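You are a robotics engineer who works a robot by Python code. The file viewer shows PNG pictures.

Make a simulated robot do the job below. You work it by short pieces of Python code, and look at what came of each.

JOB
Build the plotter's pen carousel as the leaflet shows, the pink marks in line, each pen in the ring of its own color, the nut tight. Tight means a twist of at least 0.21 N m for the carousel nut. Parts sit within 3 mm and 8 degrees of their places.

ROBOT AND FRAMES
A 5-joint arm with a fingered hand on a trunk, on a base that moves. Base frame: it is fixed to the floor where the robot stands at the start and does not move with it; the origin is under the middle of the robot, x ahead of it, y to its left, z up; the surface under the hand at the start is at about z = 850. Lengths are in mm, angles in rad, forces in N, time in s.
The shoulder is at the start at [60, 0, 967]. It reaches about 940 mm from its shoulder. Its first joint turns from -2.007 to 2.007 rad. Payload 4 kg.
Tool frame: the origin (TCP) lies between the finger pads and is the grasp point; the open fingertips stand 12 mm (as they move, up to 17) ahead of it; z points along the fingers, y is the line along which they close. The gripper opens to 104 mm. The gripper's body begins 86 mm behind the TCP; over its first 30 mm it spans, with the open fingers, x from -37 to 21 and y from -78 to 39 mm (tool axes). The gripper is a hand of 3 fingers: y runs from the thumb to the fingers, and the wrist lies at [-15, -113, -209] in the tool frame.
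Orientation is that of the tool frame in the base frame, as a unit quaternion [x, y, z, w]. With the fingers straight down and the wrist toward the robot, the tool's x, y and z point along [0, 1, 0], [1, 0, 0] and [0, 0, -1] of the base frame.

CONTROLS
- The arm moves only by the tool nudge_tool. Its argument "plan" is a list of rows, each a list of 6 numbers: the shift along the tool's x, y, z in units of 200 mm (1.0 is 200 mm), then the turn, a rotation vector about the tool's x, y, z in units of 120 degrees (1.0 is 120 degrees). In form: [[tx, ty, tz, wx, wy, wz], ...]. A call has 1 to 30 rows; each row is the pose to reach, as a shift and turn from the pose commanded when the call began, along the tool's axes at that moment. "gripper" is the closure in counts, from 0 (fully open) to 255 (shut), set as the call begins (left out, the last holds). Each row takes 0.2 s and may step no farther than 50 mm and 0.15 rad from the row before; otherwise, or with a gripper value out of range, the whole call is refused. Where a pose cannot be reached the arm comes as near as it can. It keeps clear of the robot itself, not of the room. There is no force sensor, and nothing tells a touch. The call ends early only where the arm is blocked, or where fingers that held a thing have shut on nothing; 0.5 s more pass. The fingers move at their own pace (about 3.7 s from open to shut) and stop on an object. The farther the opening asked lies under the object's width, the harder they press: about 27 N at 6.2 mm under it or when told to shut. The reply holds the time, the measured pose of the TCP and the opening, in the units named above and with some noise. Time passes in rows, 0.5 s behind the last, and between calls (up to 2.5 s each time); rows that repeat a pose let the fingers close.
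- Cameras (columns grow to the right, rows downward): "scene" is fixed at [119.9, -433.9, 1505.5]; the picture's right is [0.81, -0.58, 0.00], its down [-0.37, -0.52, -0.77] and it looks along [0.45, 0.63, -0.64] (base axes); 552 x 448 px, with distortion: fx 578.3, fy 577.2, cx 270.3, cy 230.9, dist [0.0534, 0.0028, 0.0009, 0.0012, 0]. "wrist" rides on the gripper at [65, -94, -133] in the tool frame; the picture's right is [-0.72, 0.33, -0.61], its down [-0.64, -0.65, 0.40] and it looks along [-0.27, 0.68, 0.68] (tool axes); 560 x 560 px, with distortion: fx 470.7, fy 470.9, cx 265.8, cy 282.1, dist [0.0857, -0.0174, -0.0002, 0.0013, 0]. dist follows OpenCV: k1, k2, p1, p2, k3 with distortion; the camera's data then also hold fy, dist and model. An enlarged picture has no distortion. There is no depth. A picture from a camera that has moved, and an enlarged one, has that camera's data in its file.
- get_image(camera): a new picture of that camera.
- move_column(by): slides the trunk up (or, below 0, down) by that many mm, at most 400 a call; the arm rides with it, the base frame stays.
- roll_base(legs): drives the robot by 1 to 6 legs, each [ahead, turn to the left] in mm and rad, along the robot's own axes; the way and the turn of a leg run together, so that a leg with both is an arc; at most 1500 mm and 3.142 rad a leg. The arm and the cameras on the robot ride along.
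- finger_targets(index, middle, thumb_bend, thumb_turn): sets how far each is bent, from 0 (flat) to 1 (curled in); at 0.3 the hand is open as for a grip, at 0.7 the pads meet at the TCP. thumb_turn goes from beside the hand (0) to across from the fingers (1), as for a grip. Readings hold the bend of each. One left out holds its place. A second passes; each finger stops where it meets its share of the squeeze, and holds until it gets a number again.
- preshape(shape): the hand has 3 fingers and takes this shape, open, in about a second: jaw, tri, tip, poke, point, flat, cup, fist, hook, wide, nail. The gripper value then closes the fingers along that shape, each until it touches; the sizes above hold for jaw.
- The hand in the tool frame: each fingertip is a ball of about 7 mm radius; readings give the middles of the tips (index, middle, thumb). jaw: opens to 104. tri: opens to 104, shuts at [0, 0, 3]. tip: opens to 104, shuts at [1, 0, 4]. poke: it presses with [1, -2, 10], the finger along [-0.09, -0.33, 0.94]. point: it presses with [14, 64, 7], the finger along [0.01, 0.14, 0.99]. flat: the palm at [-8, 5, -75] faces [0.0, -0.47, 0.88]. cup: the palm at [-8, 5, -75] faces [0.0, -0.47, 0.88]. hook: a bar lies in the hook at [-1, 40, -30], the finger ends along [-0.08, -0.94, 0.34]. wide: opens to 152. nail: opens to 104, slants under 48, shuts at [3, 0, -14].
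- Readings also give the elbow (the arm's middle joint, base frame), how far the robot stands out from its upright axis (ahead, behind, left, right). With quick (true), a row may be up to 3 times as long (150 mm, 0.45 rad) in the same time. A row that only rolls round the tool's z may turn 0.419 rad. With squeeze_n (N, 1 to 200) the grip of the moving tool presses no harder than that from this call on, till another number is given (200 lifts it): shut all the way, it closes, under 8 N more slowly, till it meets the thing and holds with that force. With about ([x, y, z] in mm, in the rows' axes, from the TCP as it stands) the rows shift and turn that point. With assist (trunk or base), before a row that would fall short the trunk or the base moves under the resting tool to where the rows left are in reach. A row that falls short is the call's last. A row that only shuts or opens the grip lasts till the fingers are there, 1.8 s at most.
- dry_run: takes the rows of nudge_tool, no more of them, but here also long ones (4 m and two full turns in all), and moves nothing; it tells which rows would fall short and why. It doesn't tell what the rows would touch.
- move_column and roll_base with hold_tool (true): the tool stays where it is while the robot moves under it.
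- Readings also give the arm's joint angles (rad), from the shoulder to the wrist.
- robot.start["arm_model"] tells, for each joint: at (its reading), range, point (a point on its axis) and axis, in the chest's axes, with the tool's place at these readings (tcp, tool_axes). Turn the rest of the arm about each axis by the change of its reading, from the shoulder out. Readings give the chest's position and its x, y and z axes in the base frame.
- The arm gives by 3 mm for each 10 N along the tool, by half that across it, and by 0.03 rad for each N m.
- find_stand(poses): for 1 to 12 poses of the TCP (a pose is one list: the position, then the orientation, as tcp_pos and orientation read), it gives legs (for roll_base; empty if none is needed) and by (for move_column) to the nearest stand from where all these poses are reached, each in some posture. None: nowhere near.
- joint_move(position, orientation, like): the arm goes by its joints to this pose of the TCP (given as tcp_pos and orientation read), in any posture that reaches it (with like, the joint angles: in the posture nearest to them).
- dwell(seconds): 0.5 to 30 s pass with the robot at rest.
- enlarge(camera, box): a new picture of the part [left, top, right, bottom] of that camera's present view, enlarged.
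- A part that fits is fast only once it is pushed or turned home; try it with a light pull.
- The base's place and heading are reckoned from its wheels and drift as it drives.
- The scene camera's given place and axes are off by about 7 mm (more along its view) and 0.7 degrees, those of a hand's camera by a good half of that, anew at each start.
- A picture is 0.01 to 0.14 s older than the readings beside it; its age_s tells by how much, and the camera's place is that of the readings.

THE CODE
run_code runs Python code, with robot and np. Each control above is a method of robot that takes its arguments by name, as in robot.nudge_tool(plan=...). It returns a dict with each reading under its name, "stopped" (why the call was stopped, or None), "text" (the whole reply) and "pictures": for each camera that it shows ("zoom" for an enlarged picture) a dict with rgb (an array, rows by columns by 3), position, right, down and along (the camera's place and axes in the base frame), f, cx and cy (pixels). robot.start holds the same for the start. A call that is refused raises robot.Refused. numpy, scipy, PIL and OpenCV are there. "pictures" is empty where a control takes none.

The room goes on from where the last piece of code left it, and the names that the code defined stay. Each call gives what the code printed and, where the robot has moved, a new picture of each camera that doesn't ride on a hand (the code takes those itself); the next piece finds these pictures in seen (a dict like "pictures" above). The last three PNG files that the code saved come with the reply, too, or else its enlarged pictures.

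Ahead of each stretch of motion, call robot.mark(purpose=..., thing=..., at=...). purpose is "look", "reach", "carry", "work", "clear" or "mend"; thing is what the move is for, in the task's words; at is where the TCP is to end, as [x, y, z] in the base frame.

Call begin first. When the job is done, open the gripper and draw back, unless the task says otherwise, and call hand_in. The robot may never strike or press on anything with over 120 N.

Request:
begin()

```text
The code runs in /workdir/runs/start0.
clock: 0.0
tcp_pos: [564.3, 7.3, 1203.0]
orientation: [0.709, 0.705, -0.002, 0.002]
opening: 103.6
shape: jaw
bend: [0.3, 0.3, 0.3, 0.97]
fingertips: [[5.8, 58.1, 3.5], [-10.7, 58.9, 3.8], [0.0, -58.4, 2.4]]
joint angles: [0.014, 0.04, 0.0, 1.328, 0.0, 1.127, -0.012]
elbow: [109.2, -0.5, 1304.9]
trunk travel left (down, up): [-480.0, 510.0]
robot x, y, heading: [-0.6, 1.2, -0.004]
stands out: [640.0, 286.0, 326.0, 326.0]
chest position: [1.2, 0.6, 966.1]
chest axes: [[1.0, 0.0, 0.0], [0.0, 1.0, -0.0001], [0.0, 0.0001, 1.0]]
at 0 s; pictures: scene
```

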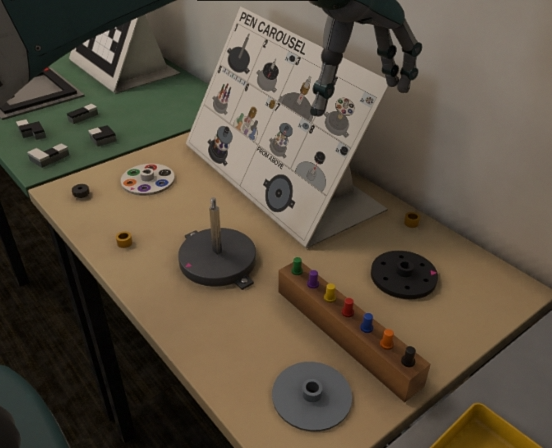

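```python
import numpy as np
from PIL import Image
print(robot.start.keys())
print({k:v for k,v in robot.start.items() if k not in('pictures',)})
print({k:(v if k!='rgb' else v.shape) for k,v in robot.start['pictures']['scene'].items()})
r=robot.enlarge(camera='scene',box=[180,0,400,250])
print(r['text'])
print({k:(v if k!='rgb' else v.shape) for k,v in r['pictures']['zoom'].items()})
w=robot.get_image(camera='wrist')
Image.fromarray(r['pictures']['zoom']['rgb']).save('a.png')
Image.fromarray(w['pictures']['wrist']['rgb']).save('w.png')
```

```text
dict_keys(['stopped', 'text', 'clock', 'tcp_pos', 'orientation', 'opening', 'shape', 'bend', 'fingertips', 'joint angles', 'elbow', 'trunk travel left (down, up)', 'robot x, y, heading', 'stands out', 'chest position', 'chest axes', 'pictures', 'arm_model'])
{'stopped': None, 'text': 'clock: 0.0\ntcp_pos: [564.3, 7.3, 1203.0]\norientation: [0.709, 0.705, -0.002, 0.002]\nopening: 103.6\nshape: jaw\nbend: [0.3, 0.3, 0.3, 0.97]\nfingertips: [[5.8, 58.1, 3.5], [-10.7, 58.9, 3.8], [0.0, -58.4, 2.4]]\njoint angles: [0.014, 0.04, 0.0, 1.328, 0.0, 1.127, -0.012]\nelbow: [109.2, -0.5, 1304.9]\ntrunk travel left (down, up): [-480.0, 510.0]\nrobot x, y, heading: [-0.6, 1.2, -0.004]\nstands out: [640.0, 286.0, 326.0, 326.0]\nchest position: [1.2, 0.6, 966.1]\nchest axes: [[1.0, 0.0, 0.0], [0.0, 1.0, -0.0001], [0.0, 0.0001, 1.0]]', 'clock': 0.0, 'tcp_pos': [564.3, 7.3, 1203.0], 'orientation': [0.709, 0.705, -0.002, 0.002], 'opening': 103.6, 'shape': 'jaw', 'bend': [0.3, 0.3, 0.3, 0.97], 'fingertips': [[5.8, 58.1, 3.5], [-10.7, 58.9, 3.8], [0.0, -58.4, 2.4]], 'joint angles': [0.014, 0.04, 0.0, 1.328, 0.0, 1.127, -0.012], 'elbow': [109.2, -0.5, 1304.9], 'trunk travel left (down, up)': [-480.0, 510.0], 'robot x, y, heading': [-0.6, 1.2, -0.004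], 'stands out': [640.0, 286.0, 326.0, 326.0], 'chest position': [1.2, 0.6, 966.1], 'chest axes': [[1.0, 0.0, 0.0], [0.0, 1.0, -0.0001], [0.0, 0.0001, 1.0]], 'arm_model': {'at': [0.01414, 0.04014, 0.0, 1.32837, 0.0, 1.12731, -0.01152], 'range': [[-1.95477, 1.95477], [-0.31416, 2.70526], [0.0, 0.0], [0.03491, 2.56563], [0.0, 0.0], [-2.00713, 2.00713], [-3.00197, 3.00197]], 'point': [[60.0, -0.1, -99.9], [60.0, -0.1, 0.1], [64.1, -0.1, 101.8], [110.9, -0.8, 337.7], [214.6, -2.3, 397.1], [450.8, -5.6, 445.5], [492.9, -6.2, 389.6]], 'axis': [[0.0, 0.0001, -1.0], [0.0141, 0.9999, 0.0001], [0.0, 0.0, 0.0], [0.0141, 0.9999, 0.0001], [0.0, 0.0, 0.0], [0.0141, 0.9999, 0.0001], [0.6018, -0.0085, -0.7986]], 'slides': [False, False, False, False, False, False, False], 'tcp': [564.3, 7.5, 236.2], 'tool_axes': [[0.0049, 1.0, -0.0069], [1.0, -0.0049, 0.0], [0.0, -0.0069, -1.0]]}}
{'position': array([ 119.9, -433.9, 1505.5]), 'right': array([ 0.811, -0.585,  0.   ]), 'down': array([-0.3715, -0.5151, -0.7724]), 'along': array([ 0.4519,  0.6265, -0.6351]), 'f': 578.3, 'cx': 270.3, 'cy': 230.9, 'fy': 577.2, 'dist': array([0.0534, 0.0028, 0.0009, 0.0012, 0.    ]), 'model': 'radial', 'age_s': 0.109, 'rgb': (448, 552, 3)}
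1.81 times; it has an f, cx and cy of its own
{'position': array([ 119.9, -433.9, 1505.5]), 'right': array([ 0.811, -0.585,  0.   ]), 'down': array([-0.3715, -0.5151, -0.7724]), 'along': array([ 0.4519,  0.6265, -0.6351]), 'f': 1045.1, 'cx': 240.7, 'cy': 414.7, 'age_s': 0.109, 'rgb': (449, 552, 3)}
at 0 s; pictures: a.png, w.png
```

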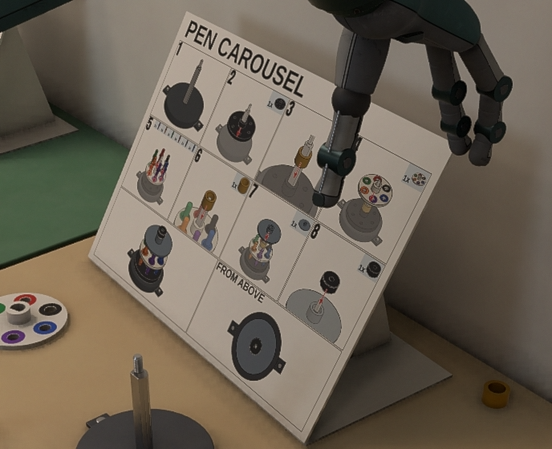

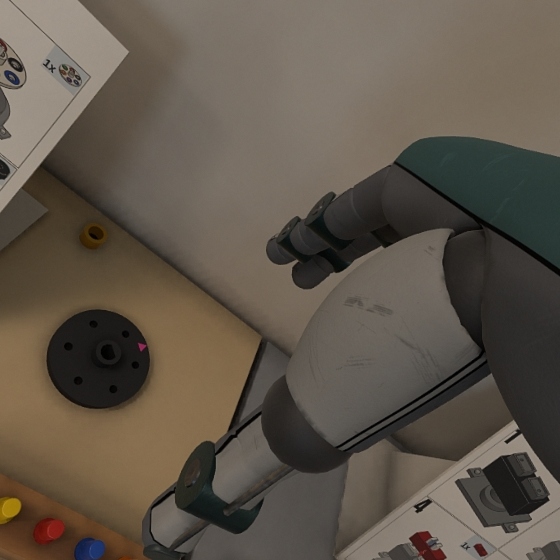

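```python
def Z(box,cam='scene'):
    r=robot.enlarge(camera=cam,box=[float(b) for b in box]); return r['pictures']['zoom']
def save(ps,name,cols=2):
    ims=[p['rgb'] if isinstance(p,dict) else p for p in ps]
    h=max(i.shape[0] for i in ims); w=max(i.shape[1] for i in ims)
    rows=(len(ims)+cols-1)//cols
    o=np.zeros((rows*h,cols*w,3),np.uint8)
    for k,i in enumerate(ims):
        o[k//cols*h:k//cols*h+i.shape[0],k%cols*w:k%cols*w+i.shape[1]]=i
    Image.fromarray(o).save(name)
def Zc(u,v,s=40,cam='scene'):
    return Z([u-s,v-s*0.81,u+s,v+s*0.81] if cam=='scene' else [u-s,v-s,u+s,v+s],cam)
save([Zc(240,54,35),Zc(270,70,35),Zc(303,88,40),Zc(345,112,42)],'a.png')
save([Zc(224,92,35),Zc(252,112,35),Zc(284,135,35),Zc(320,163,42)],'b.png')
save([Zc(220,144,35),Zc(278,190,42)],'c.png')
```

```text
at 0 s; pictures: a.png, b.png, c.png
```

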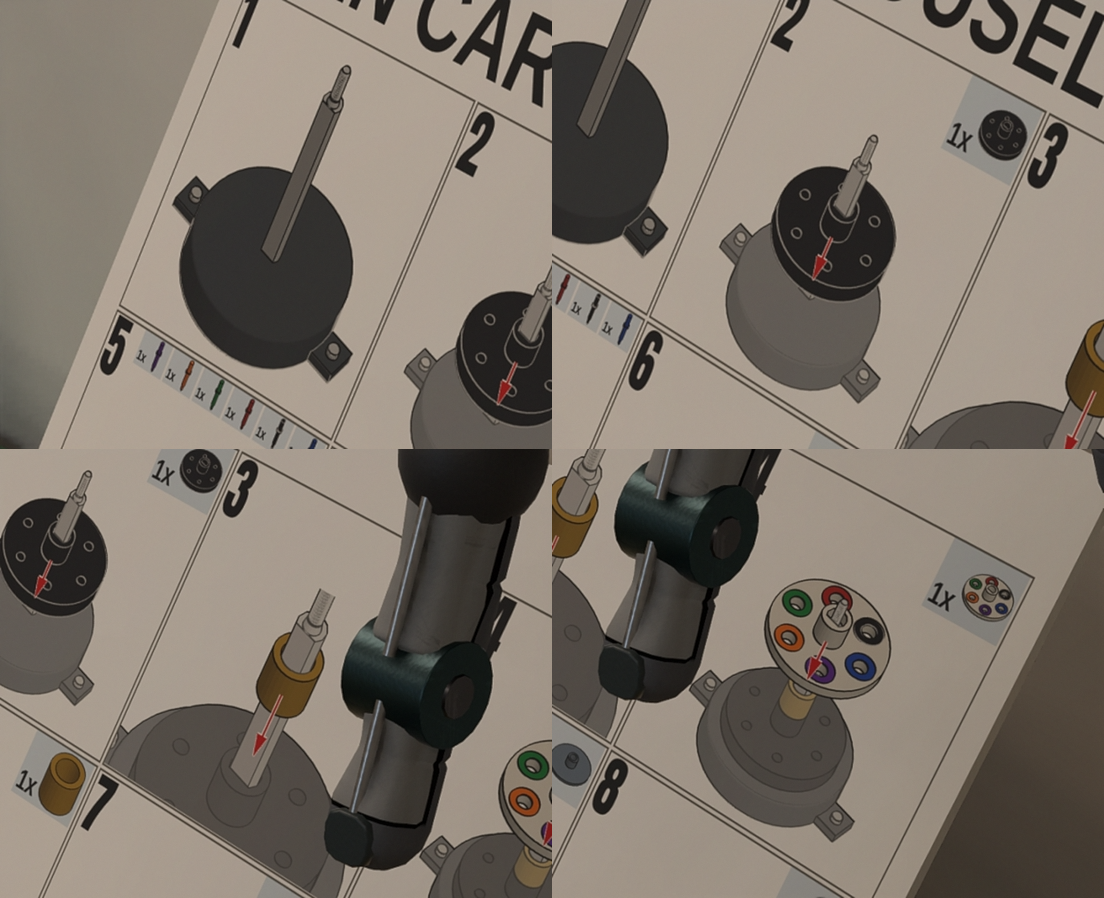

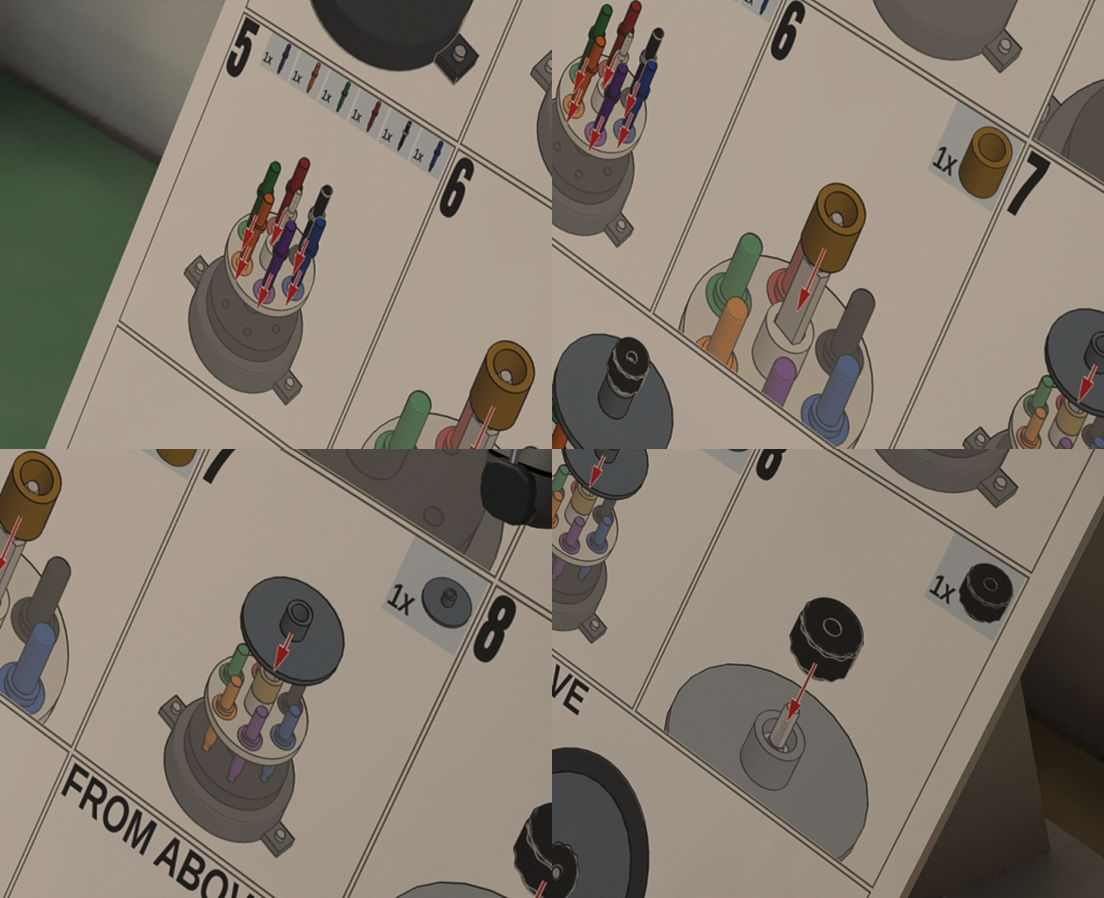

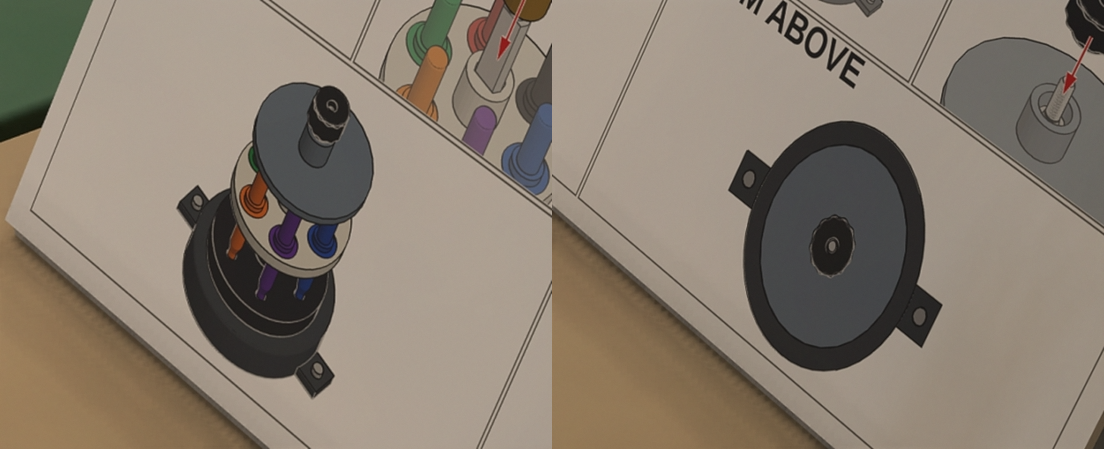

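```python
P={}
P['base']=Zc(218,245,62);P['post']=Zc(215,215,30);P['black']=Zc(405,273,46);P['white']=Zc(148,178,36)
P['lid']=Zc(312,395,50);P['nut']=Zc(81,190,24);P['s1']=Zc(124,239,24);P['s2']=Zc(412,219,24)
P['pensA']=Zc(320,282,46);P['pensB']=Zc(385,345,56);P['rack']=Zc(353,328,95);P['basemark']=Zc(205,260,36)
save([P[k] for k in('base','post','black','white')],'a.png')
save([P[k] for k in('lid','nut','s1','s2')],'b.png')
save([P[k] for k in('pensA','pensB','rack','basemark')],'c.png')
for k in P: print(k,P[k]['f'],P[k]['cx'],P[k]['cy'],P[k]['rgb'].shape)
```

```text
base 2579.1 508.7 161.7 (449, 552, 3)
post 5327.5 785.2 371.1 (449, 552, 3)
black 3487.2 -532.3 -28.7 (449, 552, 3)
white 4445.8 1213.6 631.3 (449, 552, 3)
lid 3205.3 46.3 -680.7 (449, 552, 3)
nut 6701.7 2458.8 698.1 (449, 552, 3)
s1 6701.7 1966.2 131.0 (449, 552, 3)
s2 6701.7 -1359.3 362.8 (449, 552, 3)
pensA 3477.2 -22.2 -82.7 (449, 552, 3)
pensB 2868.6 -289.5 -339.2 (449, 552, 3)
rack 1690.3 35.8 -58.2 (449, 552, 3)
basemark 4435.6 776.3 1.0 (449, 552, 3)
at 0 s; pictures: a.png, b.png, c.png
```

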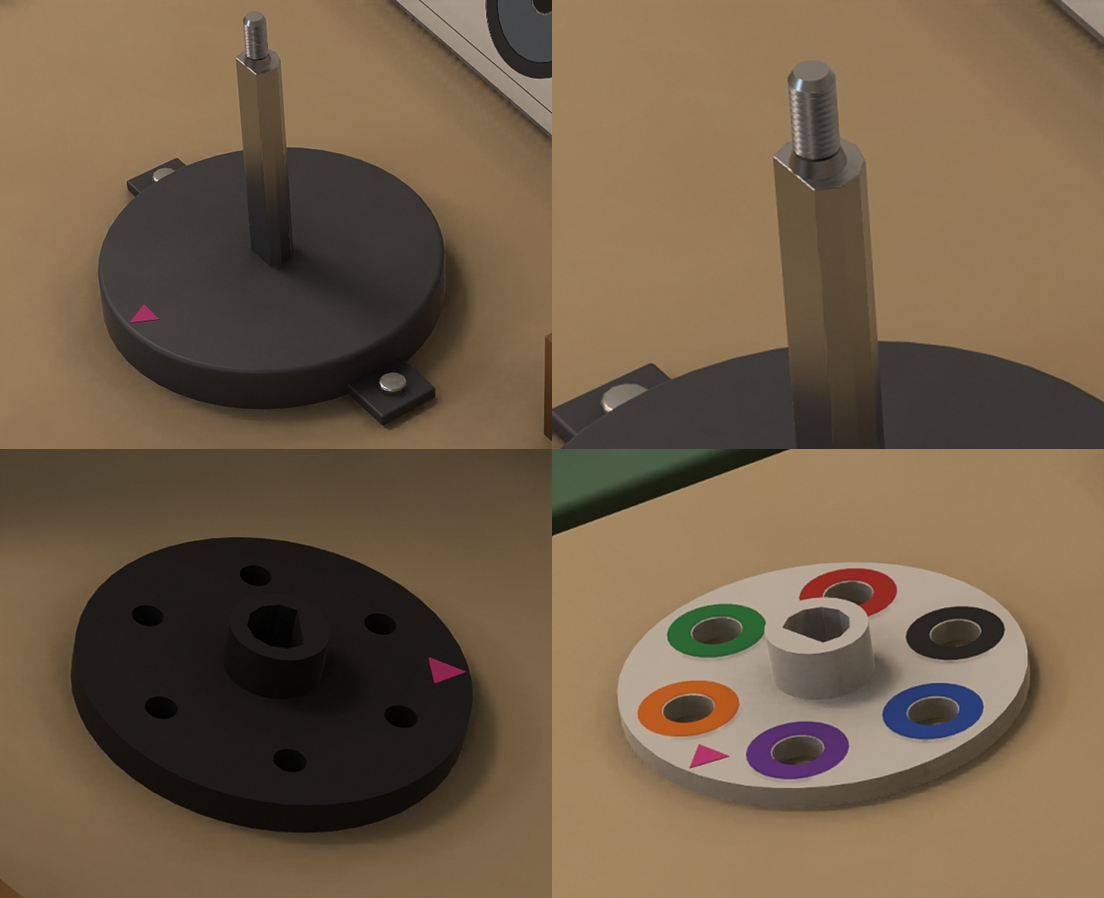

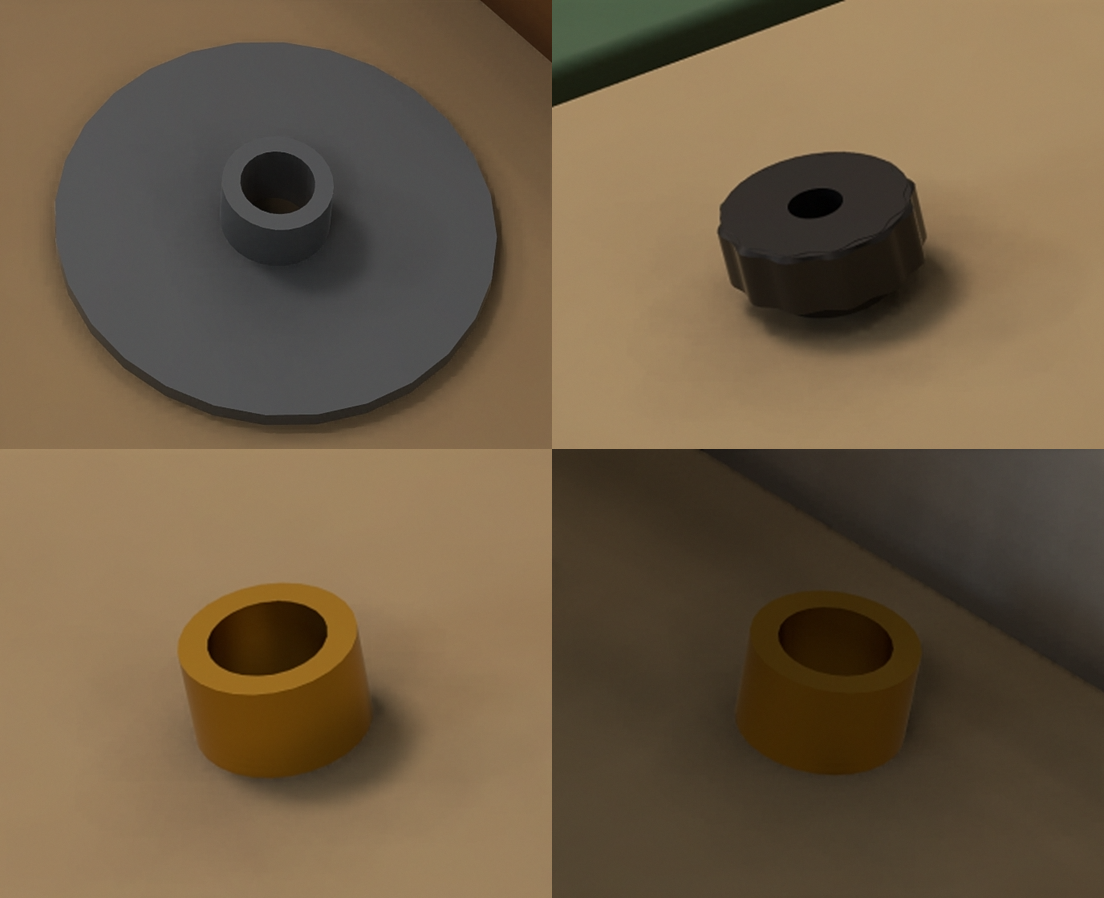

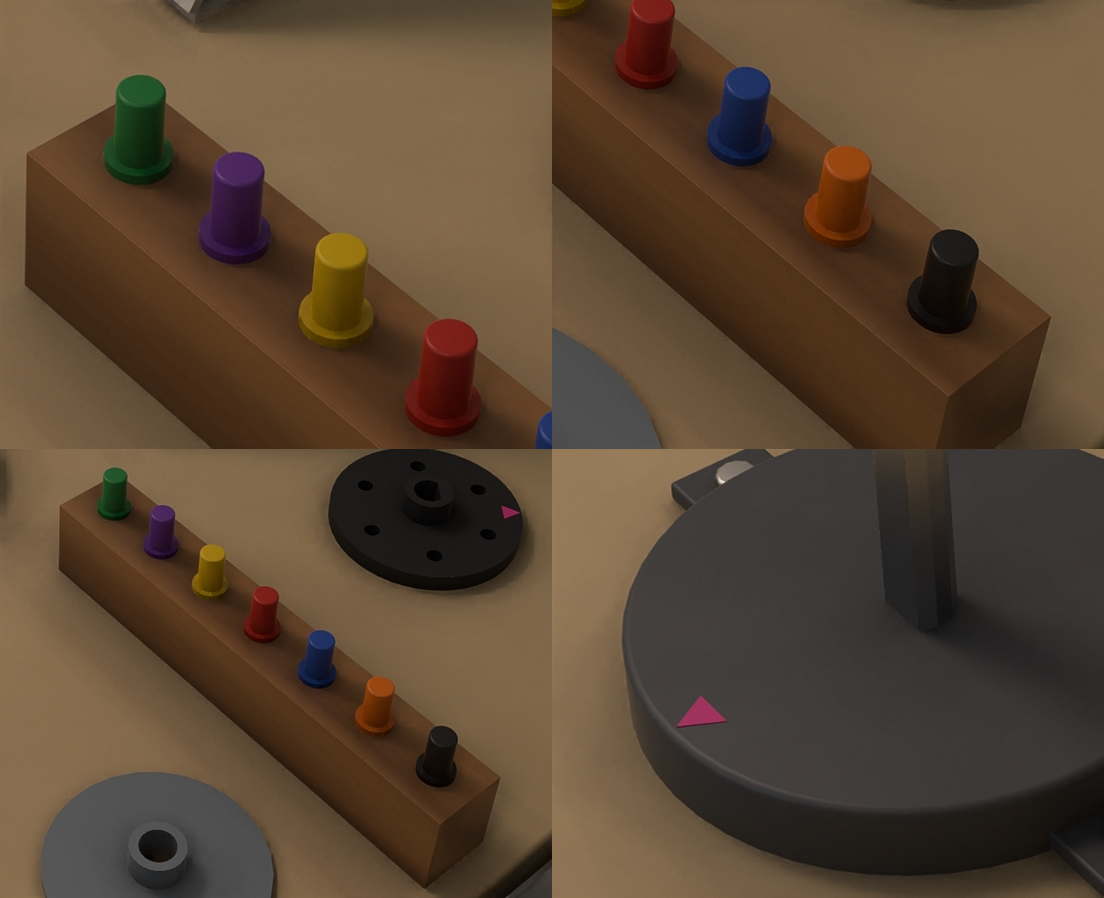

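```python
import cv2
from scipy.spatial.transform import Rotation as Rot
from scipy.optimize import least_squares
np.set_printoptions(precision=2,suppress=True,linewidth=160)
def camR(p): return np.stack([p['right'],p['down'],p['along']],1)
def nrm(p,uv):
    uv=np.array(uv,float).reshape(-1,2)
    K=np.array([[p['f'],0,p['cx']],[0,p.get('fy',p['f']),p['cy']],[0,0,1]])
    d=np.array(p.get('dist',np.zeros(5)),float)
    return cv2.undistortPoints(uv.reshape(-1,1,2),K,d).reshape(-1,2)
def ray0(p,uv):
    n=nrm(p,uv)[0]; d=camR(p)@np.array([n[0],n[1],1]); return np.array(p['position']),d/np.linalg.norm(d)
def onz0(p,uv,z):
    o,d=ray0(p,uv); return o+d*(z-o[2])/d[2]
def tri(rays):
    A=np.zeros((3,3));b=np.zeros(3)
    for o,d in rays:
        M=np.eye(3)-np.outer(d,d);A+=M;b+=M@o
    x=np.linalg.solve(A,b); return x,[np.linalg.norm(np.cross(x-o,d)) for o,d in rays]
S0=robot.start['pictures']['scene']; W0=w['pictures']['wrist']
print({k:v for k,v in W0.items() if k!='rgb'}); print(w['text'])
print('black hub',tri([ray0(P['black'],(278,627-449)),ray0(W0,(108,352))]))
print('black mark',tri([ray0(P['black'],(444,670-449)),ray0(W0,(142,347))]))
print('s2',tri([ray0(P['s2'],(835-552,641-449)),ray0(W0,(94,234))]))
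print('red',tri([ray0(P['pensA'],(450,338)),ray0(W0,(52,530))]))
for n,uv,z in [('base',(217,252),870),('white',(148,177),856),('nut',(81,189),865),('s1',(124,237),865),('lid',(312,394),854),('tableNL',(28,190),850),('tableN',(235,447),850),('tableFR',(552,295),850),('tableR',(378,447),850),('leafL',(186,146),850),('leafR',(307,247),850),('leafback',(387,210),850),('green',(297,260),915),('blackpen',(410,350),915)]:
    print(n,onz0(S0,uv,z))
print('base mark',onz0(P['base'],(143,316),870),onz0(P['base'],(271,252),870))
print('black mark',onz0(P['black'],(444,670-449),860),onz0(P['black'],(274,665-449),860))
print('white mark',onz0(P['white'],(706-552,757-449),856),onz0(P['white'],(823-552,671-449),856))
```

```text
{'position': array([ 472.5,   74.8, 1334.1]), 'right': array([ 0.32, -0.72,  0.62]), 'down': array([-0.66, -0.64, -0.4 ]), 'along': array([ 0.68, -0.28, -0.68]), 'f': 470.7, 'cx': 265.8, 'cy': 282.1, 'fy': 470.9, 'dist': array([ 0.09, -0.02, -0.  ,  0.  ,  0.  ]), 'model': 'radial', 'age_s': 0.088}
taken
black hub (array([716.45,   7.84, 851.45]), [np.float64(2.1287276366442867), np.float64(2.128727636644519)])
black mark (array([753.09, -22.35, 838.12]), [np.float64(2.0546517829483606), np.float64(2.054651782948476)])
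s2 (array([834.64, 102.39, 840.59]), [np.float64(1.1383713301056588), np.float64(1.1383713301055307)])
red (array([549.48, -32.42, 901.64]), [np.float64(0.9680345611058042), np.float64(0.968034561105849)])
base [468.25 199.94 870.  ]
white [483.63 486.56 856.  ]
nut [357.12 510.82 865.  ]
s1 [362.23 331.6  865.  ]
lid [429.98 -97.64 854.  ]
tableNL [279.   588.74 850.  ]
tableN [308.15 -99.14 850.  ]
tableFR [ 849.21 -170.16  850.  ]
tableR [ 449.8  -200.52  850.  ]
leafL [607.96 555.44 850.  ]
leafR [612.03 140.15 850.  ]
leafback [798.44 135.49 850.  ]
green [532.19  68.58 915.  ]
blackpen [ 544.38 -150.67  915.  ]
base mark [413.42 199.1  870.  ] [469.4  201.83 870.  ]
black mark [729.82 -35.76 860.  ] [694.27  -7.72 860.  ]
white mark [440.34 467.41 856.  ] [481.68 485.04 856.  ]
at 0 s; pictures: none, as the robot has not moved
```

```python
import time
np.set_printoptions(precision=4,suppress=True,linewidth=160)
t=time.time()
for i in range(6):
    r=robot.get_image(camera='wrist');p=r['pictures']['wrist'];print(p['position'],p['along'],p['right'],p['age_s'])
print(time.time()-t, r.keys())
print([m for m in dir(robot) if not m.startswith('_')])
save([Zc(325,90,40),Zc(398,62,40),Zc(305,245,60,'wrist'),Zc(190,500,60,'wrist')],'a.png')
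save([Z([0,300,180,448]),Z([290,120,450,260]),Z([0,0,200,160]),Z([380,290,552,448])],'b.png')
print(robot.dry_run(plan=[[0,0,0,0,0,0.1]])['text'])
print(robot.dry_run(plan=[[0,0,0.5,0,0,0]]))
```

```text
[ 472.5   74.8 1334.1] [ 0.683  -0.2762 -0.6761] [ 0.3225 -0.7167  0.6185] 0.088
[ 472.5   74.8 1334.1] [ 0.683  -0.2762 -0.6761] [ 0.3225 -0.7167  0.6185] 0.088
[ 472.5   74.8 1334.1] [ 0.683  -0.2762 -0.6761] [ 0.3225 -0.7167  0.6185] 0.088
[ 472.5   74.8 1334.1] [ 0.683  -0.2762 -0.6761] [ 0.3225 -0.7167  0.6185] 0.088
[ 472.5   74.8 1334.1] [ 0.683  -0.2762 -0.6761] [ 0.3225 -0.7167  0.6185] 0.088
[ 472.5   74.8 1334.1] [ 0.683  -0.2762 -0.6761] [ 0.3225 -0.7167  0.6185] 0.088
2.3965134620666504 dict_keys(['stopped', 'text', 'taken', 'pictures'])
['Refused', 'start']
would fall short: row 1 (row 1: the arm can't take that pose from this posture; short by 2.0 mm and 0.175 rad; no clear posture reaches the last pose from here; it does with the tool turned by [0.14, -0.227, 0.0] rad about the base axes; with assist the robot looks for a place from which the rows are in reach)
fingertips at the last pose, as now bent (base frame): [[622.0, 1.0, 1200.0], [620.0, -16.0, 1199.0], [507.0, 20.0, 1201.0]]
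{'stopped': None, 'text': 'every row is in reach\nfingertips at the last pose, as now bent (base frame): [[622.0, 13.0, 1100.0], [623.0, -4.0, 1099.0], [505.0, 7.0, 1101.0]]', 'every row is in reach': '', 'fingertips at the last pose, as now bent (base frame)': [[622.0, 13.0, 1100.0], [623.0, -4.0, 1099.0], [505.0, 7.0, 1101.0]], 'pictures': {}}
at 0 s; pictures: scene, a.png, b.png
```

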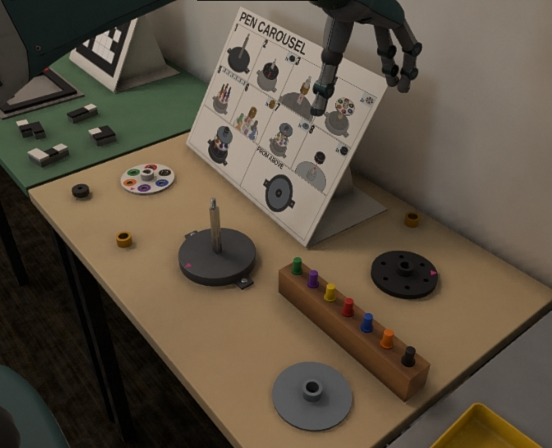

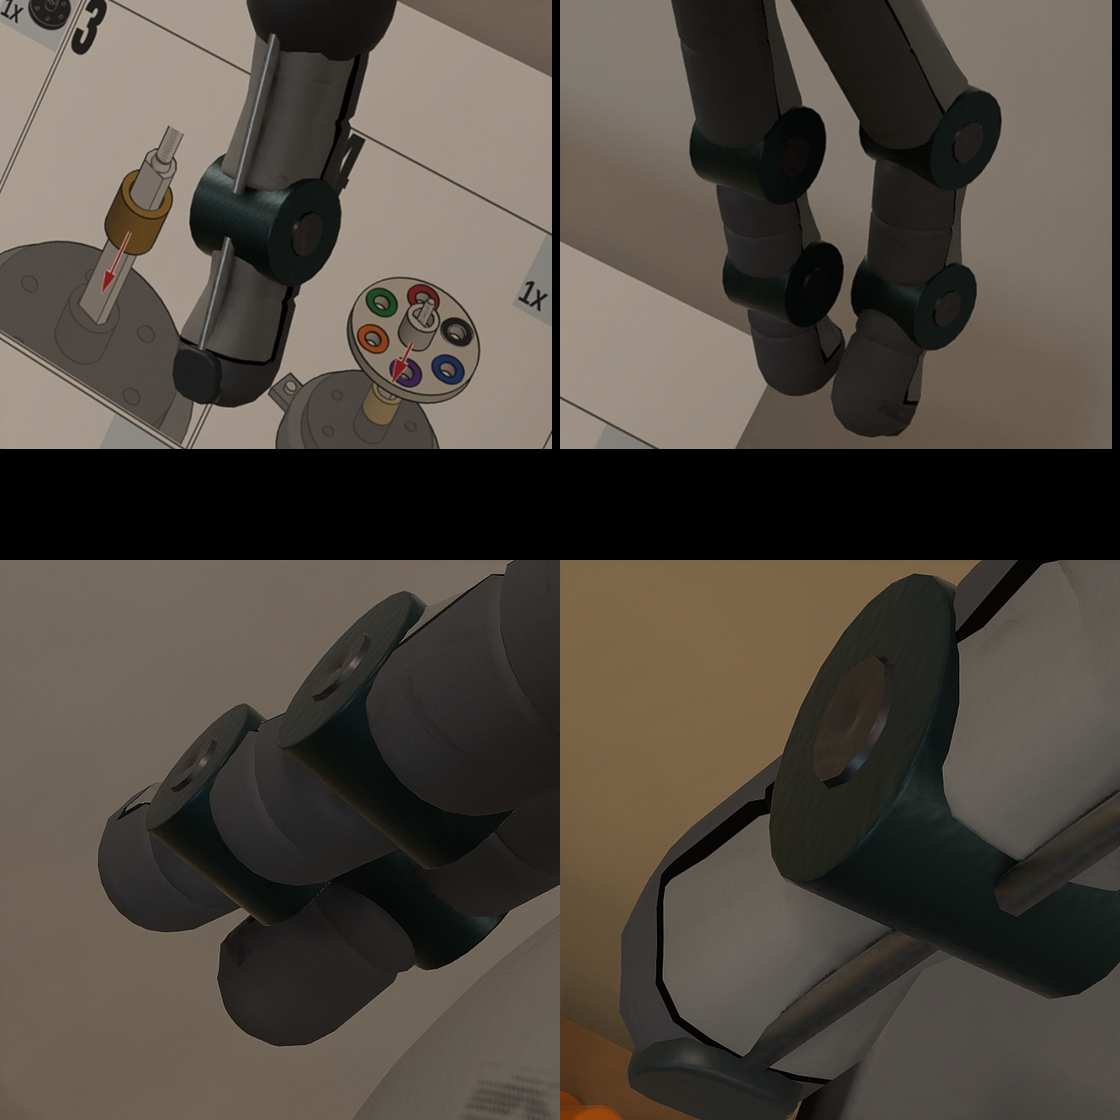

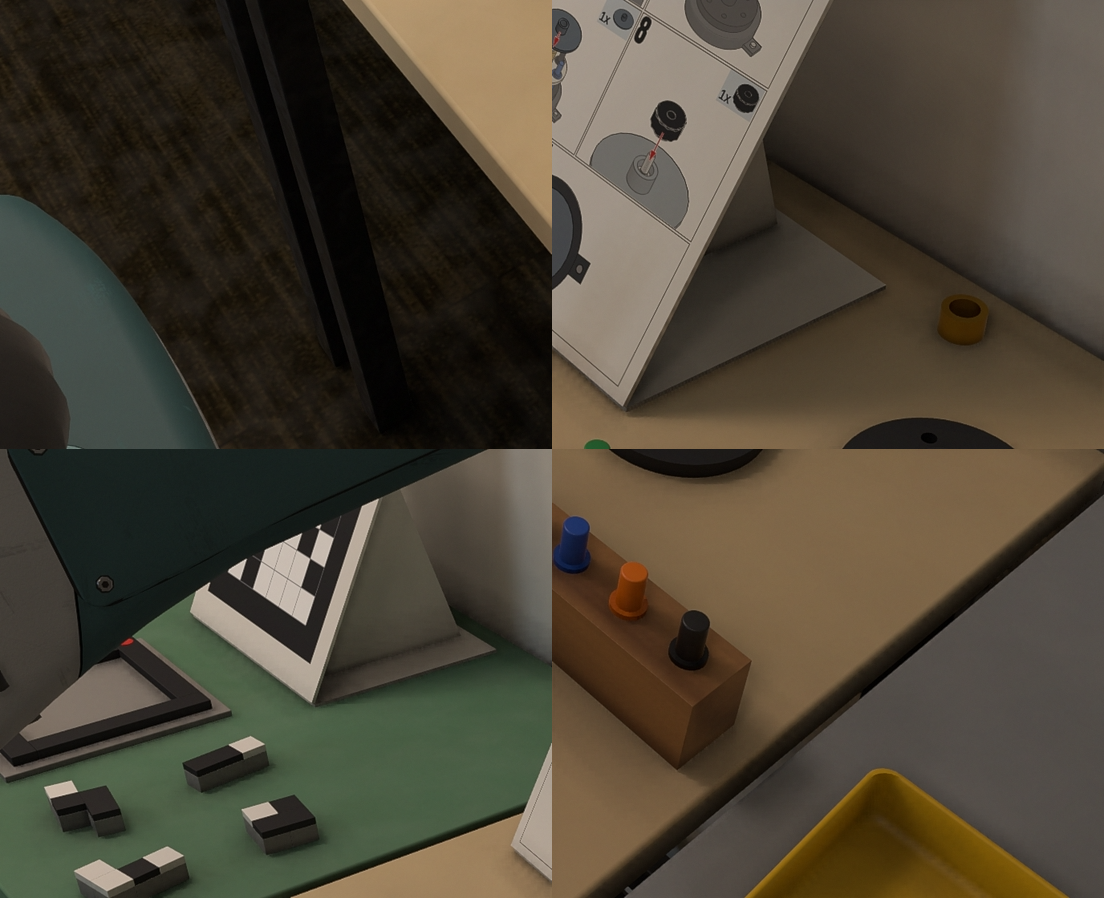

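```python
np.set_printoptions(precision=2,suppress=True,linewidth=160)
pb=Z([0,300,180,448])
for z in (150,200,250,300,350):
    pts=np.array([onz0(pb,uv,z) for uv in [(3,194),(40,208),(90,250),(140,313),(180,380),(217,447)]])
    print(z,pts[:,:2].round(0).tolist(),np.hypot(pts[:,0],pts[:,1]).round(0))
for z in (250,300,350,400):
    pts=np.array([onz0(pb,uv,z) for uv in [(3,308),(30,330),(50,365),(68,400),(68,445)]])
    print('col',z,pts[:,:2].round(0).tolist(),np.hypot(pts[:,0],pts[:,1]).round(0))
print('leg',[onz0(pb,uv,0) for uv in [(378,430),(412,418),(335,368)]])
im=np.clip((pb['rgb']/255.)**0.45*255,0,255).astype(np.uint8)
pw=Z([290,120,450,260]); 
print('wall',[onz0(pw,(u-552,v),850) for u,v in [(775,160),(900,237),(1100,358)]], onz0(pw,(963-552,331),850))
save([im,np.clip((S0['rgb']/255.)**0.5*255,0,255).astype(np.uint8)],'a.png')
WZ={}
WZ['black']=Zc(99,358,60,'wrist');WZ['s2']=Zc(94,236,46,'wrist');WZ['pens']=Z([0,440,120,560],'wrist');WZ['leaf']=Z([20,0,140,120],'wrist');WZ['plate']=Z([0,150,100,250],'wrist');WZ['corner']=Zc(255,350,46,'wrist');WZ['fing']=Zc(305,245,60,'wrist')
save([WZ[k] for k in('black','s2','pens','leaf')],'b.png')
P['leafTR']=Zc(380,85,40);P['plate']=Zc(375,205,40);P['fing']=Zc(398,62,40);P['thumb']=Zc(325,90,40)
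save([WZ['plate'],WZ['corner'],P['leafTR'],P['plate']],'c.png')
```

```text
150 [[106.0, 869.0], [129.0, 832.0], [152.0, 758.0], [166.0, 665.0], [171.0, 579.0], [174.0, 500.0]] [876. 842. 773. 685. 604. 529.]
200 [[106.0, 821.0], [129.0, 786.0], [151.0, 714.0], [164.0, 624.0], [169.0, 542.0], [172.0, 466.0]] [828. 796. 729. 646. 567. 496.]
250 [[107.0, 773.0], [128.0, 739.0], [149.0, 670.0], [163.0, 584.0], [167.0, 504.0], [170.0, 431.0]] [780. 750. 686. 606. 531. 463.]
300 [[107.0, 725.0], [128.0, 692.0], [148.0, 626.0], [161.0, 543.0], [165.0, 467.0], [168.0, 397.0]] [733. 704. 643. 567. 495. 431.]
350 [[108.0, 677.0], [128.0, 645.0], [147.0, 582.0], [159.0, 503.0], [163.0, 430.0], [166.0, 362.0]] [685. 658. 600. 527. 460. 398.]
col 250 [[73.0, 655.0], [84.0, 620.0], [87.0, 578.0], [89.0, 539.0], [77.0, 500.0]] [659. 626. 585. 546. 506.]
col 300 [[74.0, 611.0], [86.0, 578.0], [89.0, 538.0], [91.0, 500.0], [79.0, 463.0]] [616. 585. 545. 508. 469.]
col 350 [[76.0, 568.0], [87.0, 536.0], [90.0, 498.0], [92.0, 461.0], [80.0, 426.0]] [573. 544. 506. 470. 433.]
col 400 [[78.0, 525.0], [89.0, 495.0], [91.0, 457.0], [93.0, 422.0], [82.0, 388.0]] [530. 502. 466. 433. 397.]
leg [array([307.71, 532.16,   0.  ]), array([338.82, 524.89,  -0.  ]), array([302.07, 616.53,  -0.  ])]
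wall [array([838.51, 273.21, 850.  ]), array([843.07, 166.45, 850.  ]), array([850.93,  19.26, 850.  ])] [806.92  80.61 850.  ]
at 0 s; pictures: a.png, b.png, c.png
```

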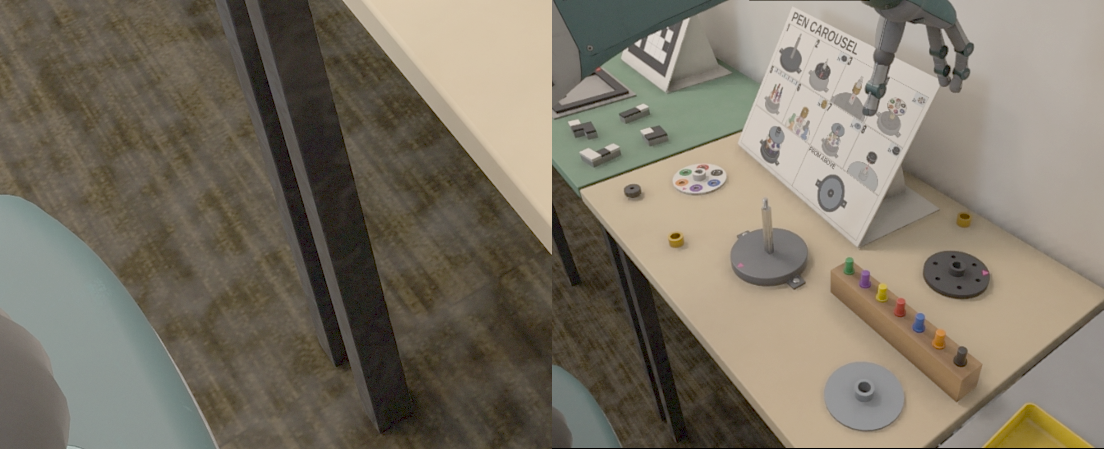

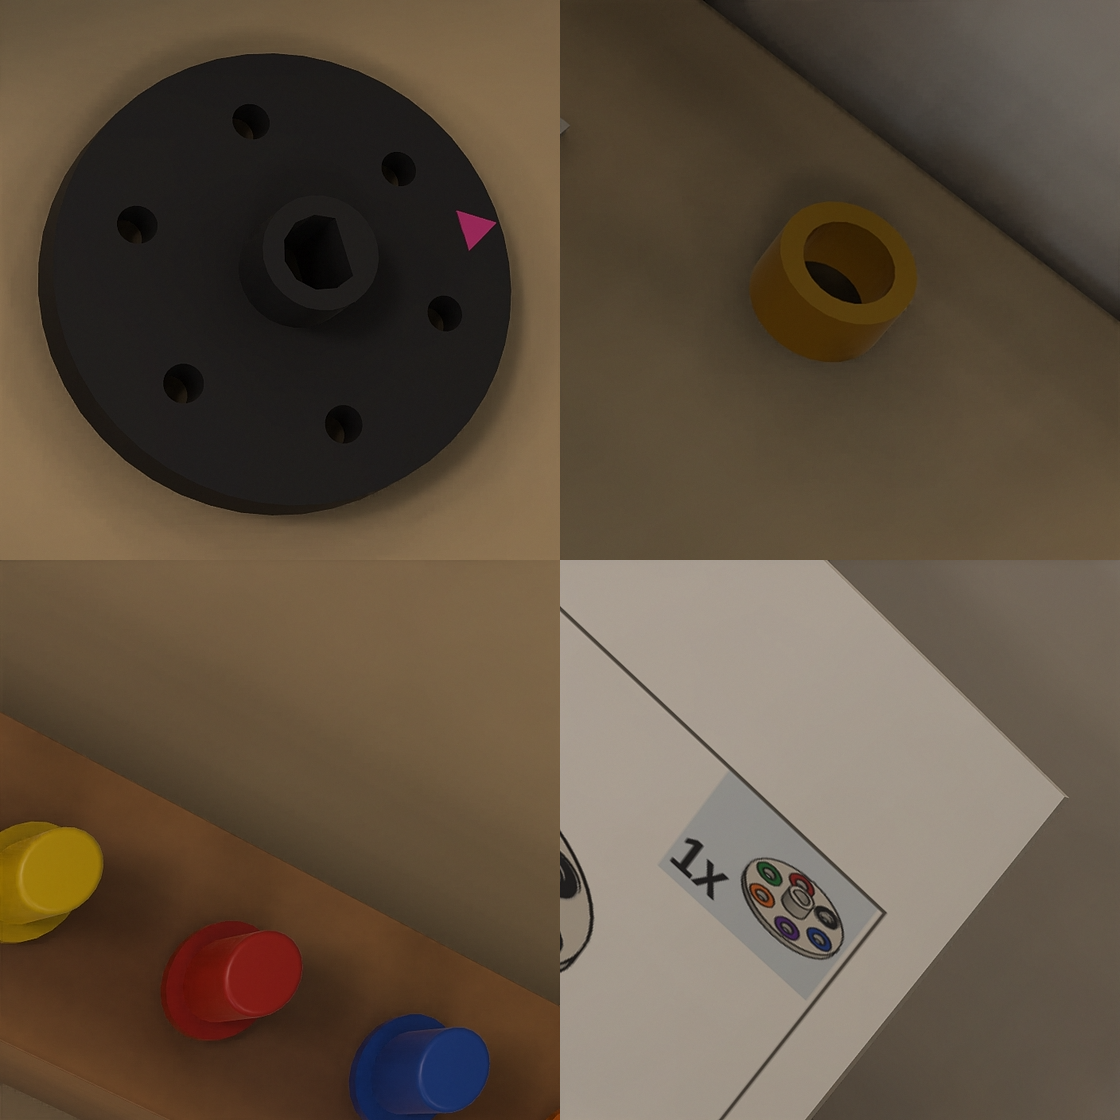

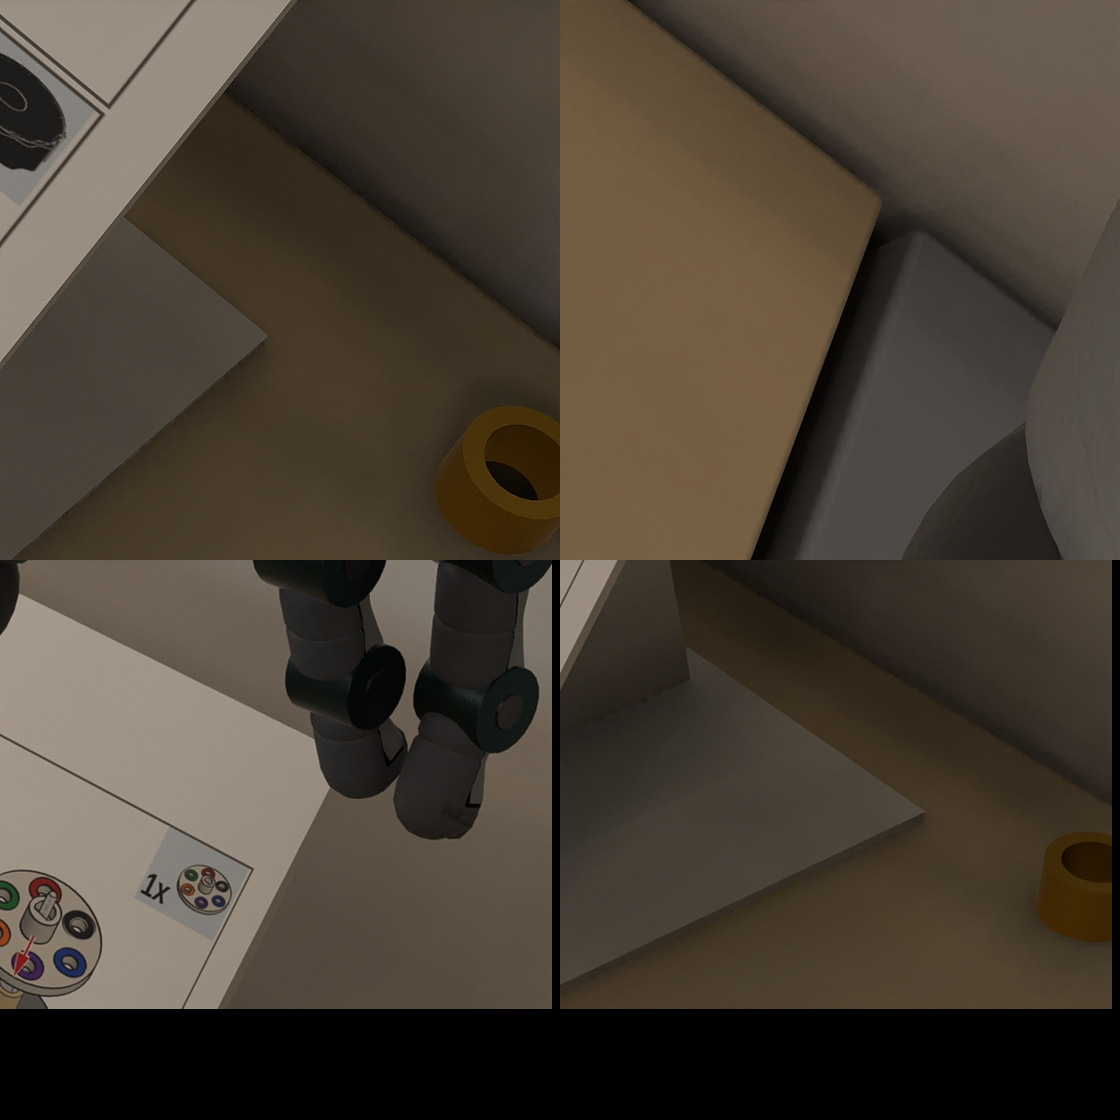

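```python
def pose(r): return Rot.from_quat(r['orientation']).as_matrix(),np.array(r['tcp_pos'],float)
def orth(M):
    u,s,v=np.linalg.svd(M);return u@v
Rt0,pt0=pose(robot.start)
Rs0=orth(camR(S0));ps0=np.array(S0['position'])
Rm0=Rt0.T@orth(camR(W0));pm0=Rt0.T@(W0['position']-pt0)
print('mount',pm0,Rm0.T)
pairs={}
for i,(a,b) in enumerate(zip([(255,575),(147,615),(161,707),(289,760),(401,716),(380,623),(466,671),(428,657),(435,683)],[(251,121),(137,224),(183,383),(343,424),(444,313),(398,168),(497,222),(456,210),(469,250)])):
    pairs['bh%d'%i]=(nrm(P['black'],(a[0],a[1]-449))[0],nrm(WZ['black'],b)[0])
for n,k1,a,k2,b in [('s2','s2',(283.5,192),'s2',(289,262)),('plate','plate',(364,254),'plate',(268,336)),('leaf','leafTR',(253,308),'leaf',(326,352)),('red','pensA',(450,338),'pens',(265,406)),('yellow','pensA',(341,253),'pens',(62,304)),('blue','pensB',(195,83),'pens',(455,502)),('hub','black',(278,178),'black',(320,252)),('index','fing',(231,356),'fing',(165,306)),('middle','fing',(311,397),'fing',(287,419))]:
    pairs[n]=(nrm(P[k1],a)[0],nrm(WZ[k2],b)[0])
names=list(pairs)
def prj(R,p,X):
    c=(np.atleast_2d(X)-p)@R; return c[:,:2]/c[:,2:]
def cams(x):
    Rs=Rot.from_rotvec(x[:3]).as_matrix()@Rs0; ps=ps0+x[3:6]
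    Rm=Rot.from_rotvec(x[6:9]).as_matrix()@Rm0; pm=pm0+x[9:12]
    return Rs,ps,Rt0@Rm,pt0+Rt0@pm
def rayn(R,p,n):
    d=R@np.array([n[0],n[1],1]);return p,d/np.linalg.norm(d)
def onzn(R,p,n,z):
    o,d=rayn(R,p,n);return o+d*(z-o[2])/d[2]
Rs,ps,Rw,pw_=cams(np.zeros(12))
X0=np.array([tri([rayn(Rs,ps,pairs[n][0]),rayn(Rw,pw_,pairs[n][1])])[0] for n in names])
print(dict(zip(names,X0.round(1).tolist())))
ft=np.array(robot.start['fingertips'])
def res(x):
    Rs,ps,Rw,pw_=cams(x);X=x[12:].reshape(-1,3);D=dict(zip(names,X))
    r=[x[:3]/0.008,x[3:6]/6,x[6:9]/0.005,x[9:12]/3]
    r+=[((prj(Rs,ps,X)-np.array([pairs[n][0] for n in names]))/4e-4).ravel(),((prj(Rw,pw_,X)-np.array([pairs[n][1] for n in names]))/5e-4).ravel()]
    r+=[(D['index']-pt0-Rt0@ft[0])/1,(D['middle']-pt0-Rt0@ft[1])/1]
    r+=[(X[:9,2]-X[:9,2].mean())/0.1,np.array([D['red'][2]-D['blue'][2],D['red'][2]-D['yellow'][2]])/.3]
    return np.concatenate(r)
s=least_squares(res,np.r_[np.zeros(12),X0.ravel()],x_scale='jac')
print(s.cost,np.degrees(s.x[:3]),s.x[3:6],np.degrees(s.x[6:9]),s.x[9:12])
C=np.linalg.inv(s.jac.T@s.jac);sd=np.sqrt(np.diag(C))
for n,X,e in zip(names,s.x[12:].reshape(-1,3),sd[12:].reshape(-1,3)):print(n,X,e)
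print(pt0+ft@Rt0.T)
x_first=s.x.copy()
```

```text
mount [  66.24  -92.18 -131.48] [[-0.72  0.33 -0.61]
 [-0.64 -0.65  0.4 ]
 [-0.27  0.68  0.68]]
{'bh0': [740.5, 37.1, 836.8], 'bh1': [703.1, 42.6, 837.0], 'bh2': [679.3, 13.1, 837.5], 'bh3': [692.9, -21.9, 837.7], 'bh4': [730.5, -27.5, 837.3], 'bh5': [754.3, 2.1, 836.9], 'bh6': [758.6, -25.9, 837.6], 'bh7': [754.5, -15.7, 837.3], 'bh8': [748.0, -24.0, 837.3], 's2': [835.8, 102.0, 841.1], 'plate': [830.0, 158.1, 825.3], 'leaf': [765.2, 164.8, 1078.2], 'red': [550.7, -33.3, 902.2], 'yellow': [548.6, 4.1, 901.6], 'blue': [552.9, -70.6, 902.4], 'hub': [716.5, 7.6, 851.7], 'index': [630.7, 19.8, 1196.5], 'middle': [632.4, 1.8, 1195.1]}
10.454140853358764 [ 0.34 -0.09  0.07] [ 4.87  1.93 -6.  ] [ 0.17 -0.21  0.28] [-4.94 -7.78 -1.7 ]
bh0 [724.28  29.45 854.84] [2.24 1.54 3.2 ]
bh1 [688.15  35.   854.85] [2.02 1.52 3.2 ]
bh2 [665.25   6.46 854.85] [1.89 1.46 3.2 ]
bh3 [678.41 -27.58 854.85] [1.97 1.46 3.2 ]
bh4 [714.61 -33.12 854.84] [2.18 1.49 3.2 ]
bh5 [737.58  -4.49 854.84] [2.33 1.51 3.2 ]
bh6 [742.07 -31.62 854.86] [2.36 1.51 3.2 ]
bh7 [737.96 -21.69 854.85] [2.33 1.5  3.2 ]
bh8 [731.6  -29.77 854.85] [2.29 1.5  3.2 ]
s2 [816.11  91.96 859.67] [3.26 1.91 3.72]
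plate [809.93 145.79 845.46] [3.47 2.3  4.09]
leaf [ 751.87  155.01 1086.13] [2.4  1.78 1.88]
red [541.1  -38.3  916.59] [1.47 1.32 2.47]
yellow [539.01  -1.89 916.48] [1.46 1.29 2.47]
blue [543.11 -74.71 916.65] [1.5  1.41 2.47]
hub [701.31   1.04 868.64] [2.06 1.44 3.11]
index [ 622.49   13.64 1199.9 ] [0.72 0.7  0.71]
middle [ 623.81   -4.16 1198.8 ] [0.72 0.7  0.71]
[[ 622.43   12.75 1199.47]
 [ 623.14   -3.75 1199.26]
 [ 505.9     7.62 1200.6 ]]
at 0 s; pictures: none, as the robot has not moved
```

```python
AM=robot.start['arm_model'];JI=[0,1,3,5,6]
Q0=np.array(AM['at'])[JI];JP=np.array(AM['point'])[JI];JA=np.array(AM['axis'])[JI];JA/=np.linalg.norm(JA,axis=1)[:,None]
QR=np.array(AM['range'])[JI]
RT0=orth(np.array(AM['tool_axes']).T);PT0=np.array(AM['tcp'])
CH={'R':np.eye(3),'p':np.array([0,0,966.7])}
def rv(v): return Rot.from_rotvec(v).as_matrix()
def fk(q,ch=None):
    ch=ch or CH
    R=RT0;p=PT0
    for i in range(4,-1,-1):
        M=rv(JA[i]*(q[i]-Q0[i]));R=M@R;p=JP[i]+M@(p-JP[i])
    return ch['R']@R,ch['p']+ch['R']@p
def ik(pos,u=(0,0,1),pt=(0,0,0),q0=None,ch=None,down=(0,0,-1)):
    # tool point pt at pos, tool direction u pointing straight down
    u=np.array(u,float);u/=np.linalg.norm(u);pt=np.array(pt,float);down=np.array(down,float)
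    def f(q):
        R,p=fk(q,ch);return np.r_[p+R@pt-pos,(R@u-down)*300]
    s=least_squares(f,np.clip(Q0 if q0 is None else q0,QR[:,0]+1e-4,QR[:,1]-1e-4),bounds=(QR[:,0],QR[:,1]),xtol=1e-12,ftol=1e-12)
    if s.cost>1e-3: print('IK short',pos,s.fun,s.x)
    return s.x
def est_cmd(r,n=14,L=600):
    ft=np.array(r['fingertips']);rng=np.random.default_rng(0);A=[];B=[]
    for i in range(n):
        d=rng.normal(size=3);d*=L/np.linalg.norm(d)
        o=robot.dry_run(plan=[list(d/200)+[0,0,0]])
        A+=list(ft+d);B+=o['fingertips at the last pose, as now bent (base frame)']
    A=np.array(A);B=np.array(B);R=orth((B-B.mean(0)).T@(A-A.mean(0)));p=B.mean(0)-R@A.mean(0)
    return R,p,np.std(A@R.T+p-B)
t=time.time();Rc,pc,e=est_cmd(robot.start);print(time.time()-t)
np.set_printoptions(precision=4);print(Rc,pc,e);print(RT0,Rt0);np.set_printoptions(precision=2)
def rows_of(poses,R0,p0): return [list(R0.T@(p-p0)/200)+list(Rot.from_matrix(R0.T@R).as_rotvec()/np.radians(120)) for R,p in poses]
for a in (0.01,0.02,0.04,0.08):
    print(a,robot.dry_run(plan=[[0,0,0,0,0,a/np.radians(120)]])['text'][:150])
```

```text
4.004775524139404
[[ 0.0049  1.     -0.0001]
 [ 1.     -0.0049 -0.0068]
 [-0.0068 -0.0001 -1.    ]] [ 564.2248    7.398  1203.1918] 0.35480459071527864
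[[ 0.0049  1.     -0.    ]
 [ 1.     -0.0049 -0.0069]
 [-0.0069  0.     -1.    ]] [[ 0.0057  1.     -0.    ]
 [ 1.     -0.0057 -0.0057]
 [-0.0057  0.     -1.    ]]
0.01 every row is in reach
fingertips at the last pose, as now bent (base frame): [[622.0, 13.0, 1200.0], [623.0, -4.0, 1199.0], [505.0, 8.0, 1201.0]]
0.02 every row is in reach
fingertips at the last pose, as now bent (base frame): [[622.0, 12.0, 1200.0], [623.0, -5.0, 1199.0], [505.0, 9.0, 1201.0]]
0.04 every row is in reach
fingertips at the last pose, as now bent (base frame): [[623.0, 11.0, 1200.0], [623.0, -6.0, 1199.0], [505.0, 10.0, 1201.0]]
0.08 would fall short: row 1 (row 1: the arm can't take that pose from this posture; short by 2.0 mm and 0.052 rad; no clear posture reaches the last pose
at 0 s; pictures: scene
```

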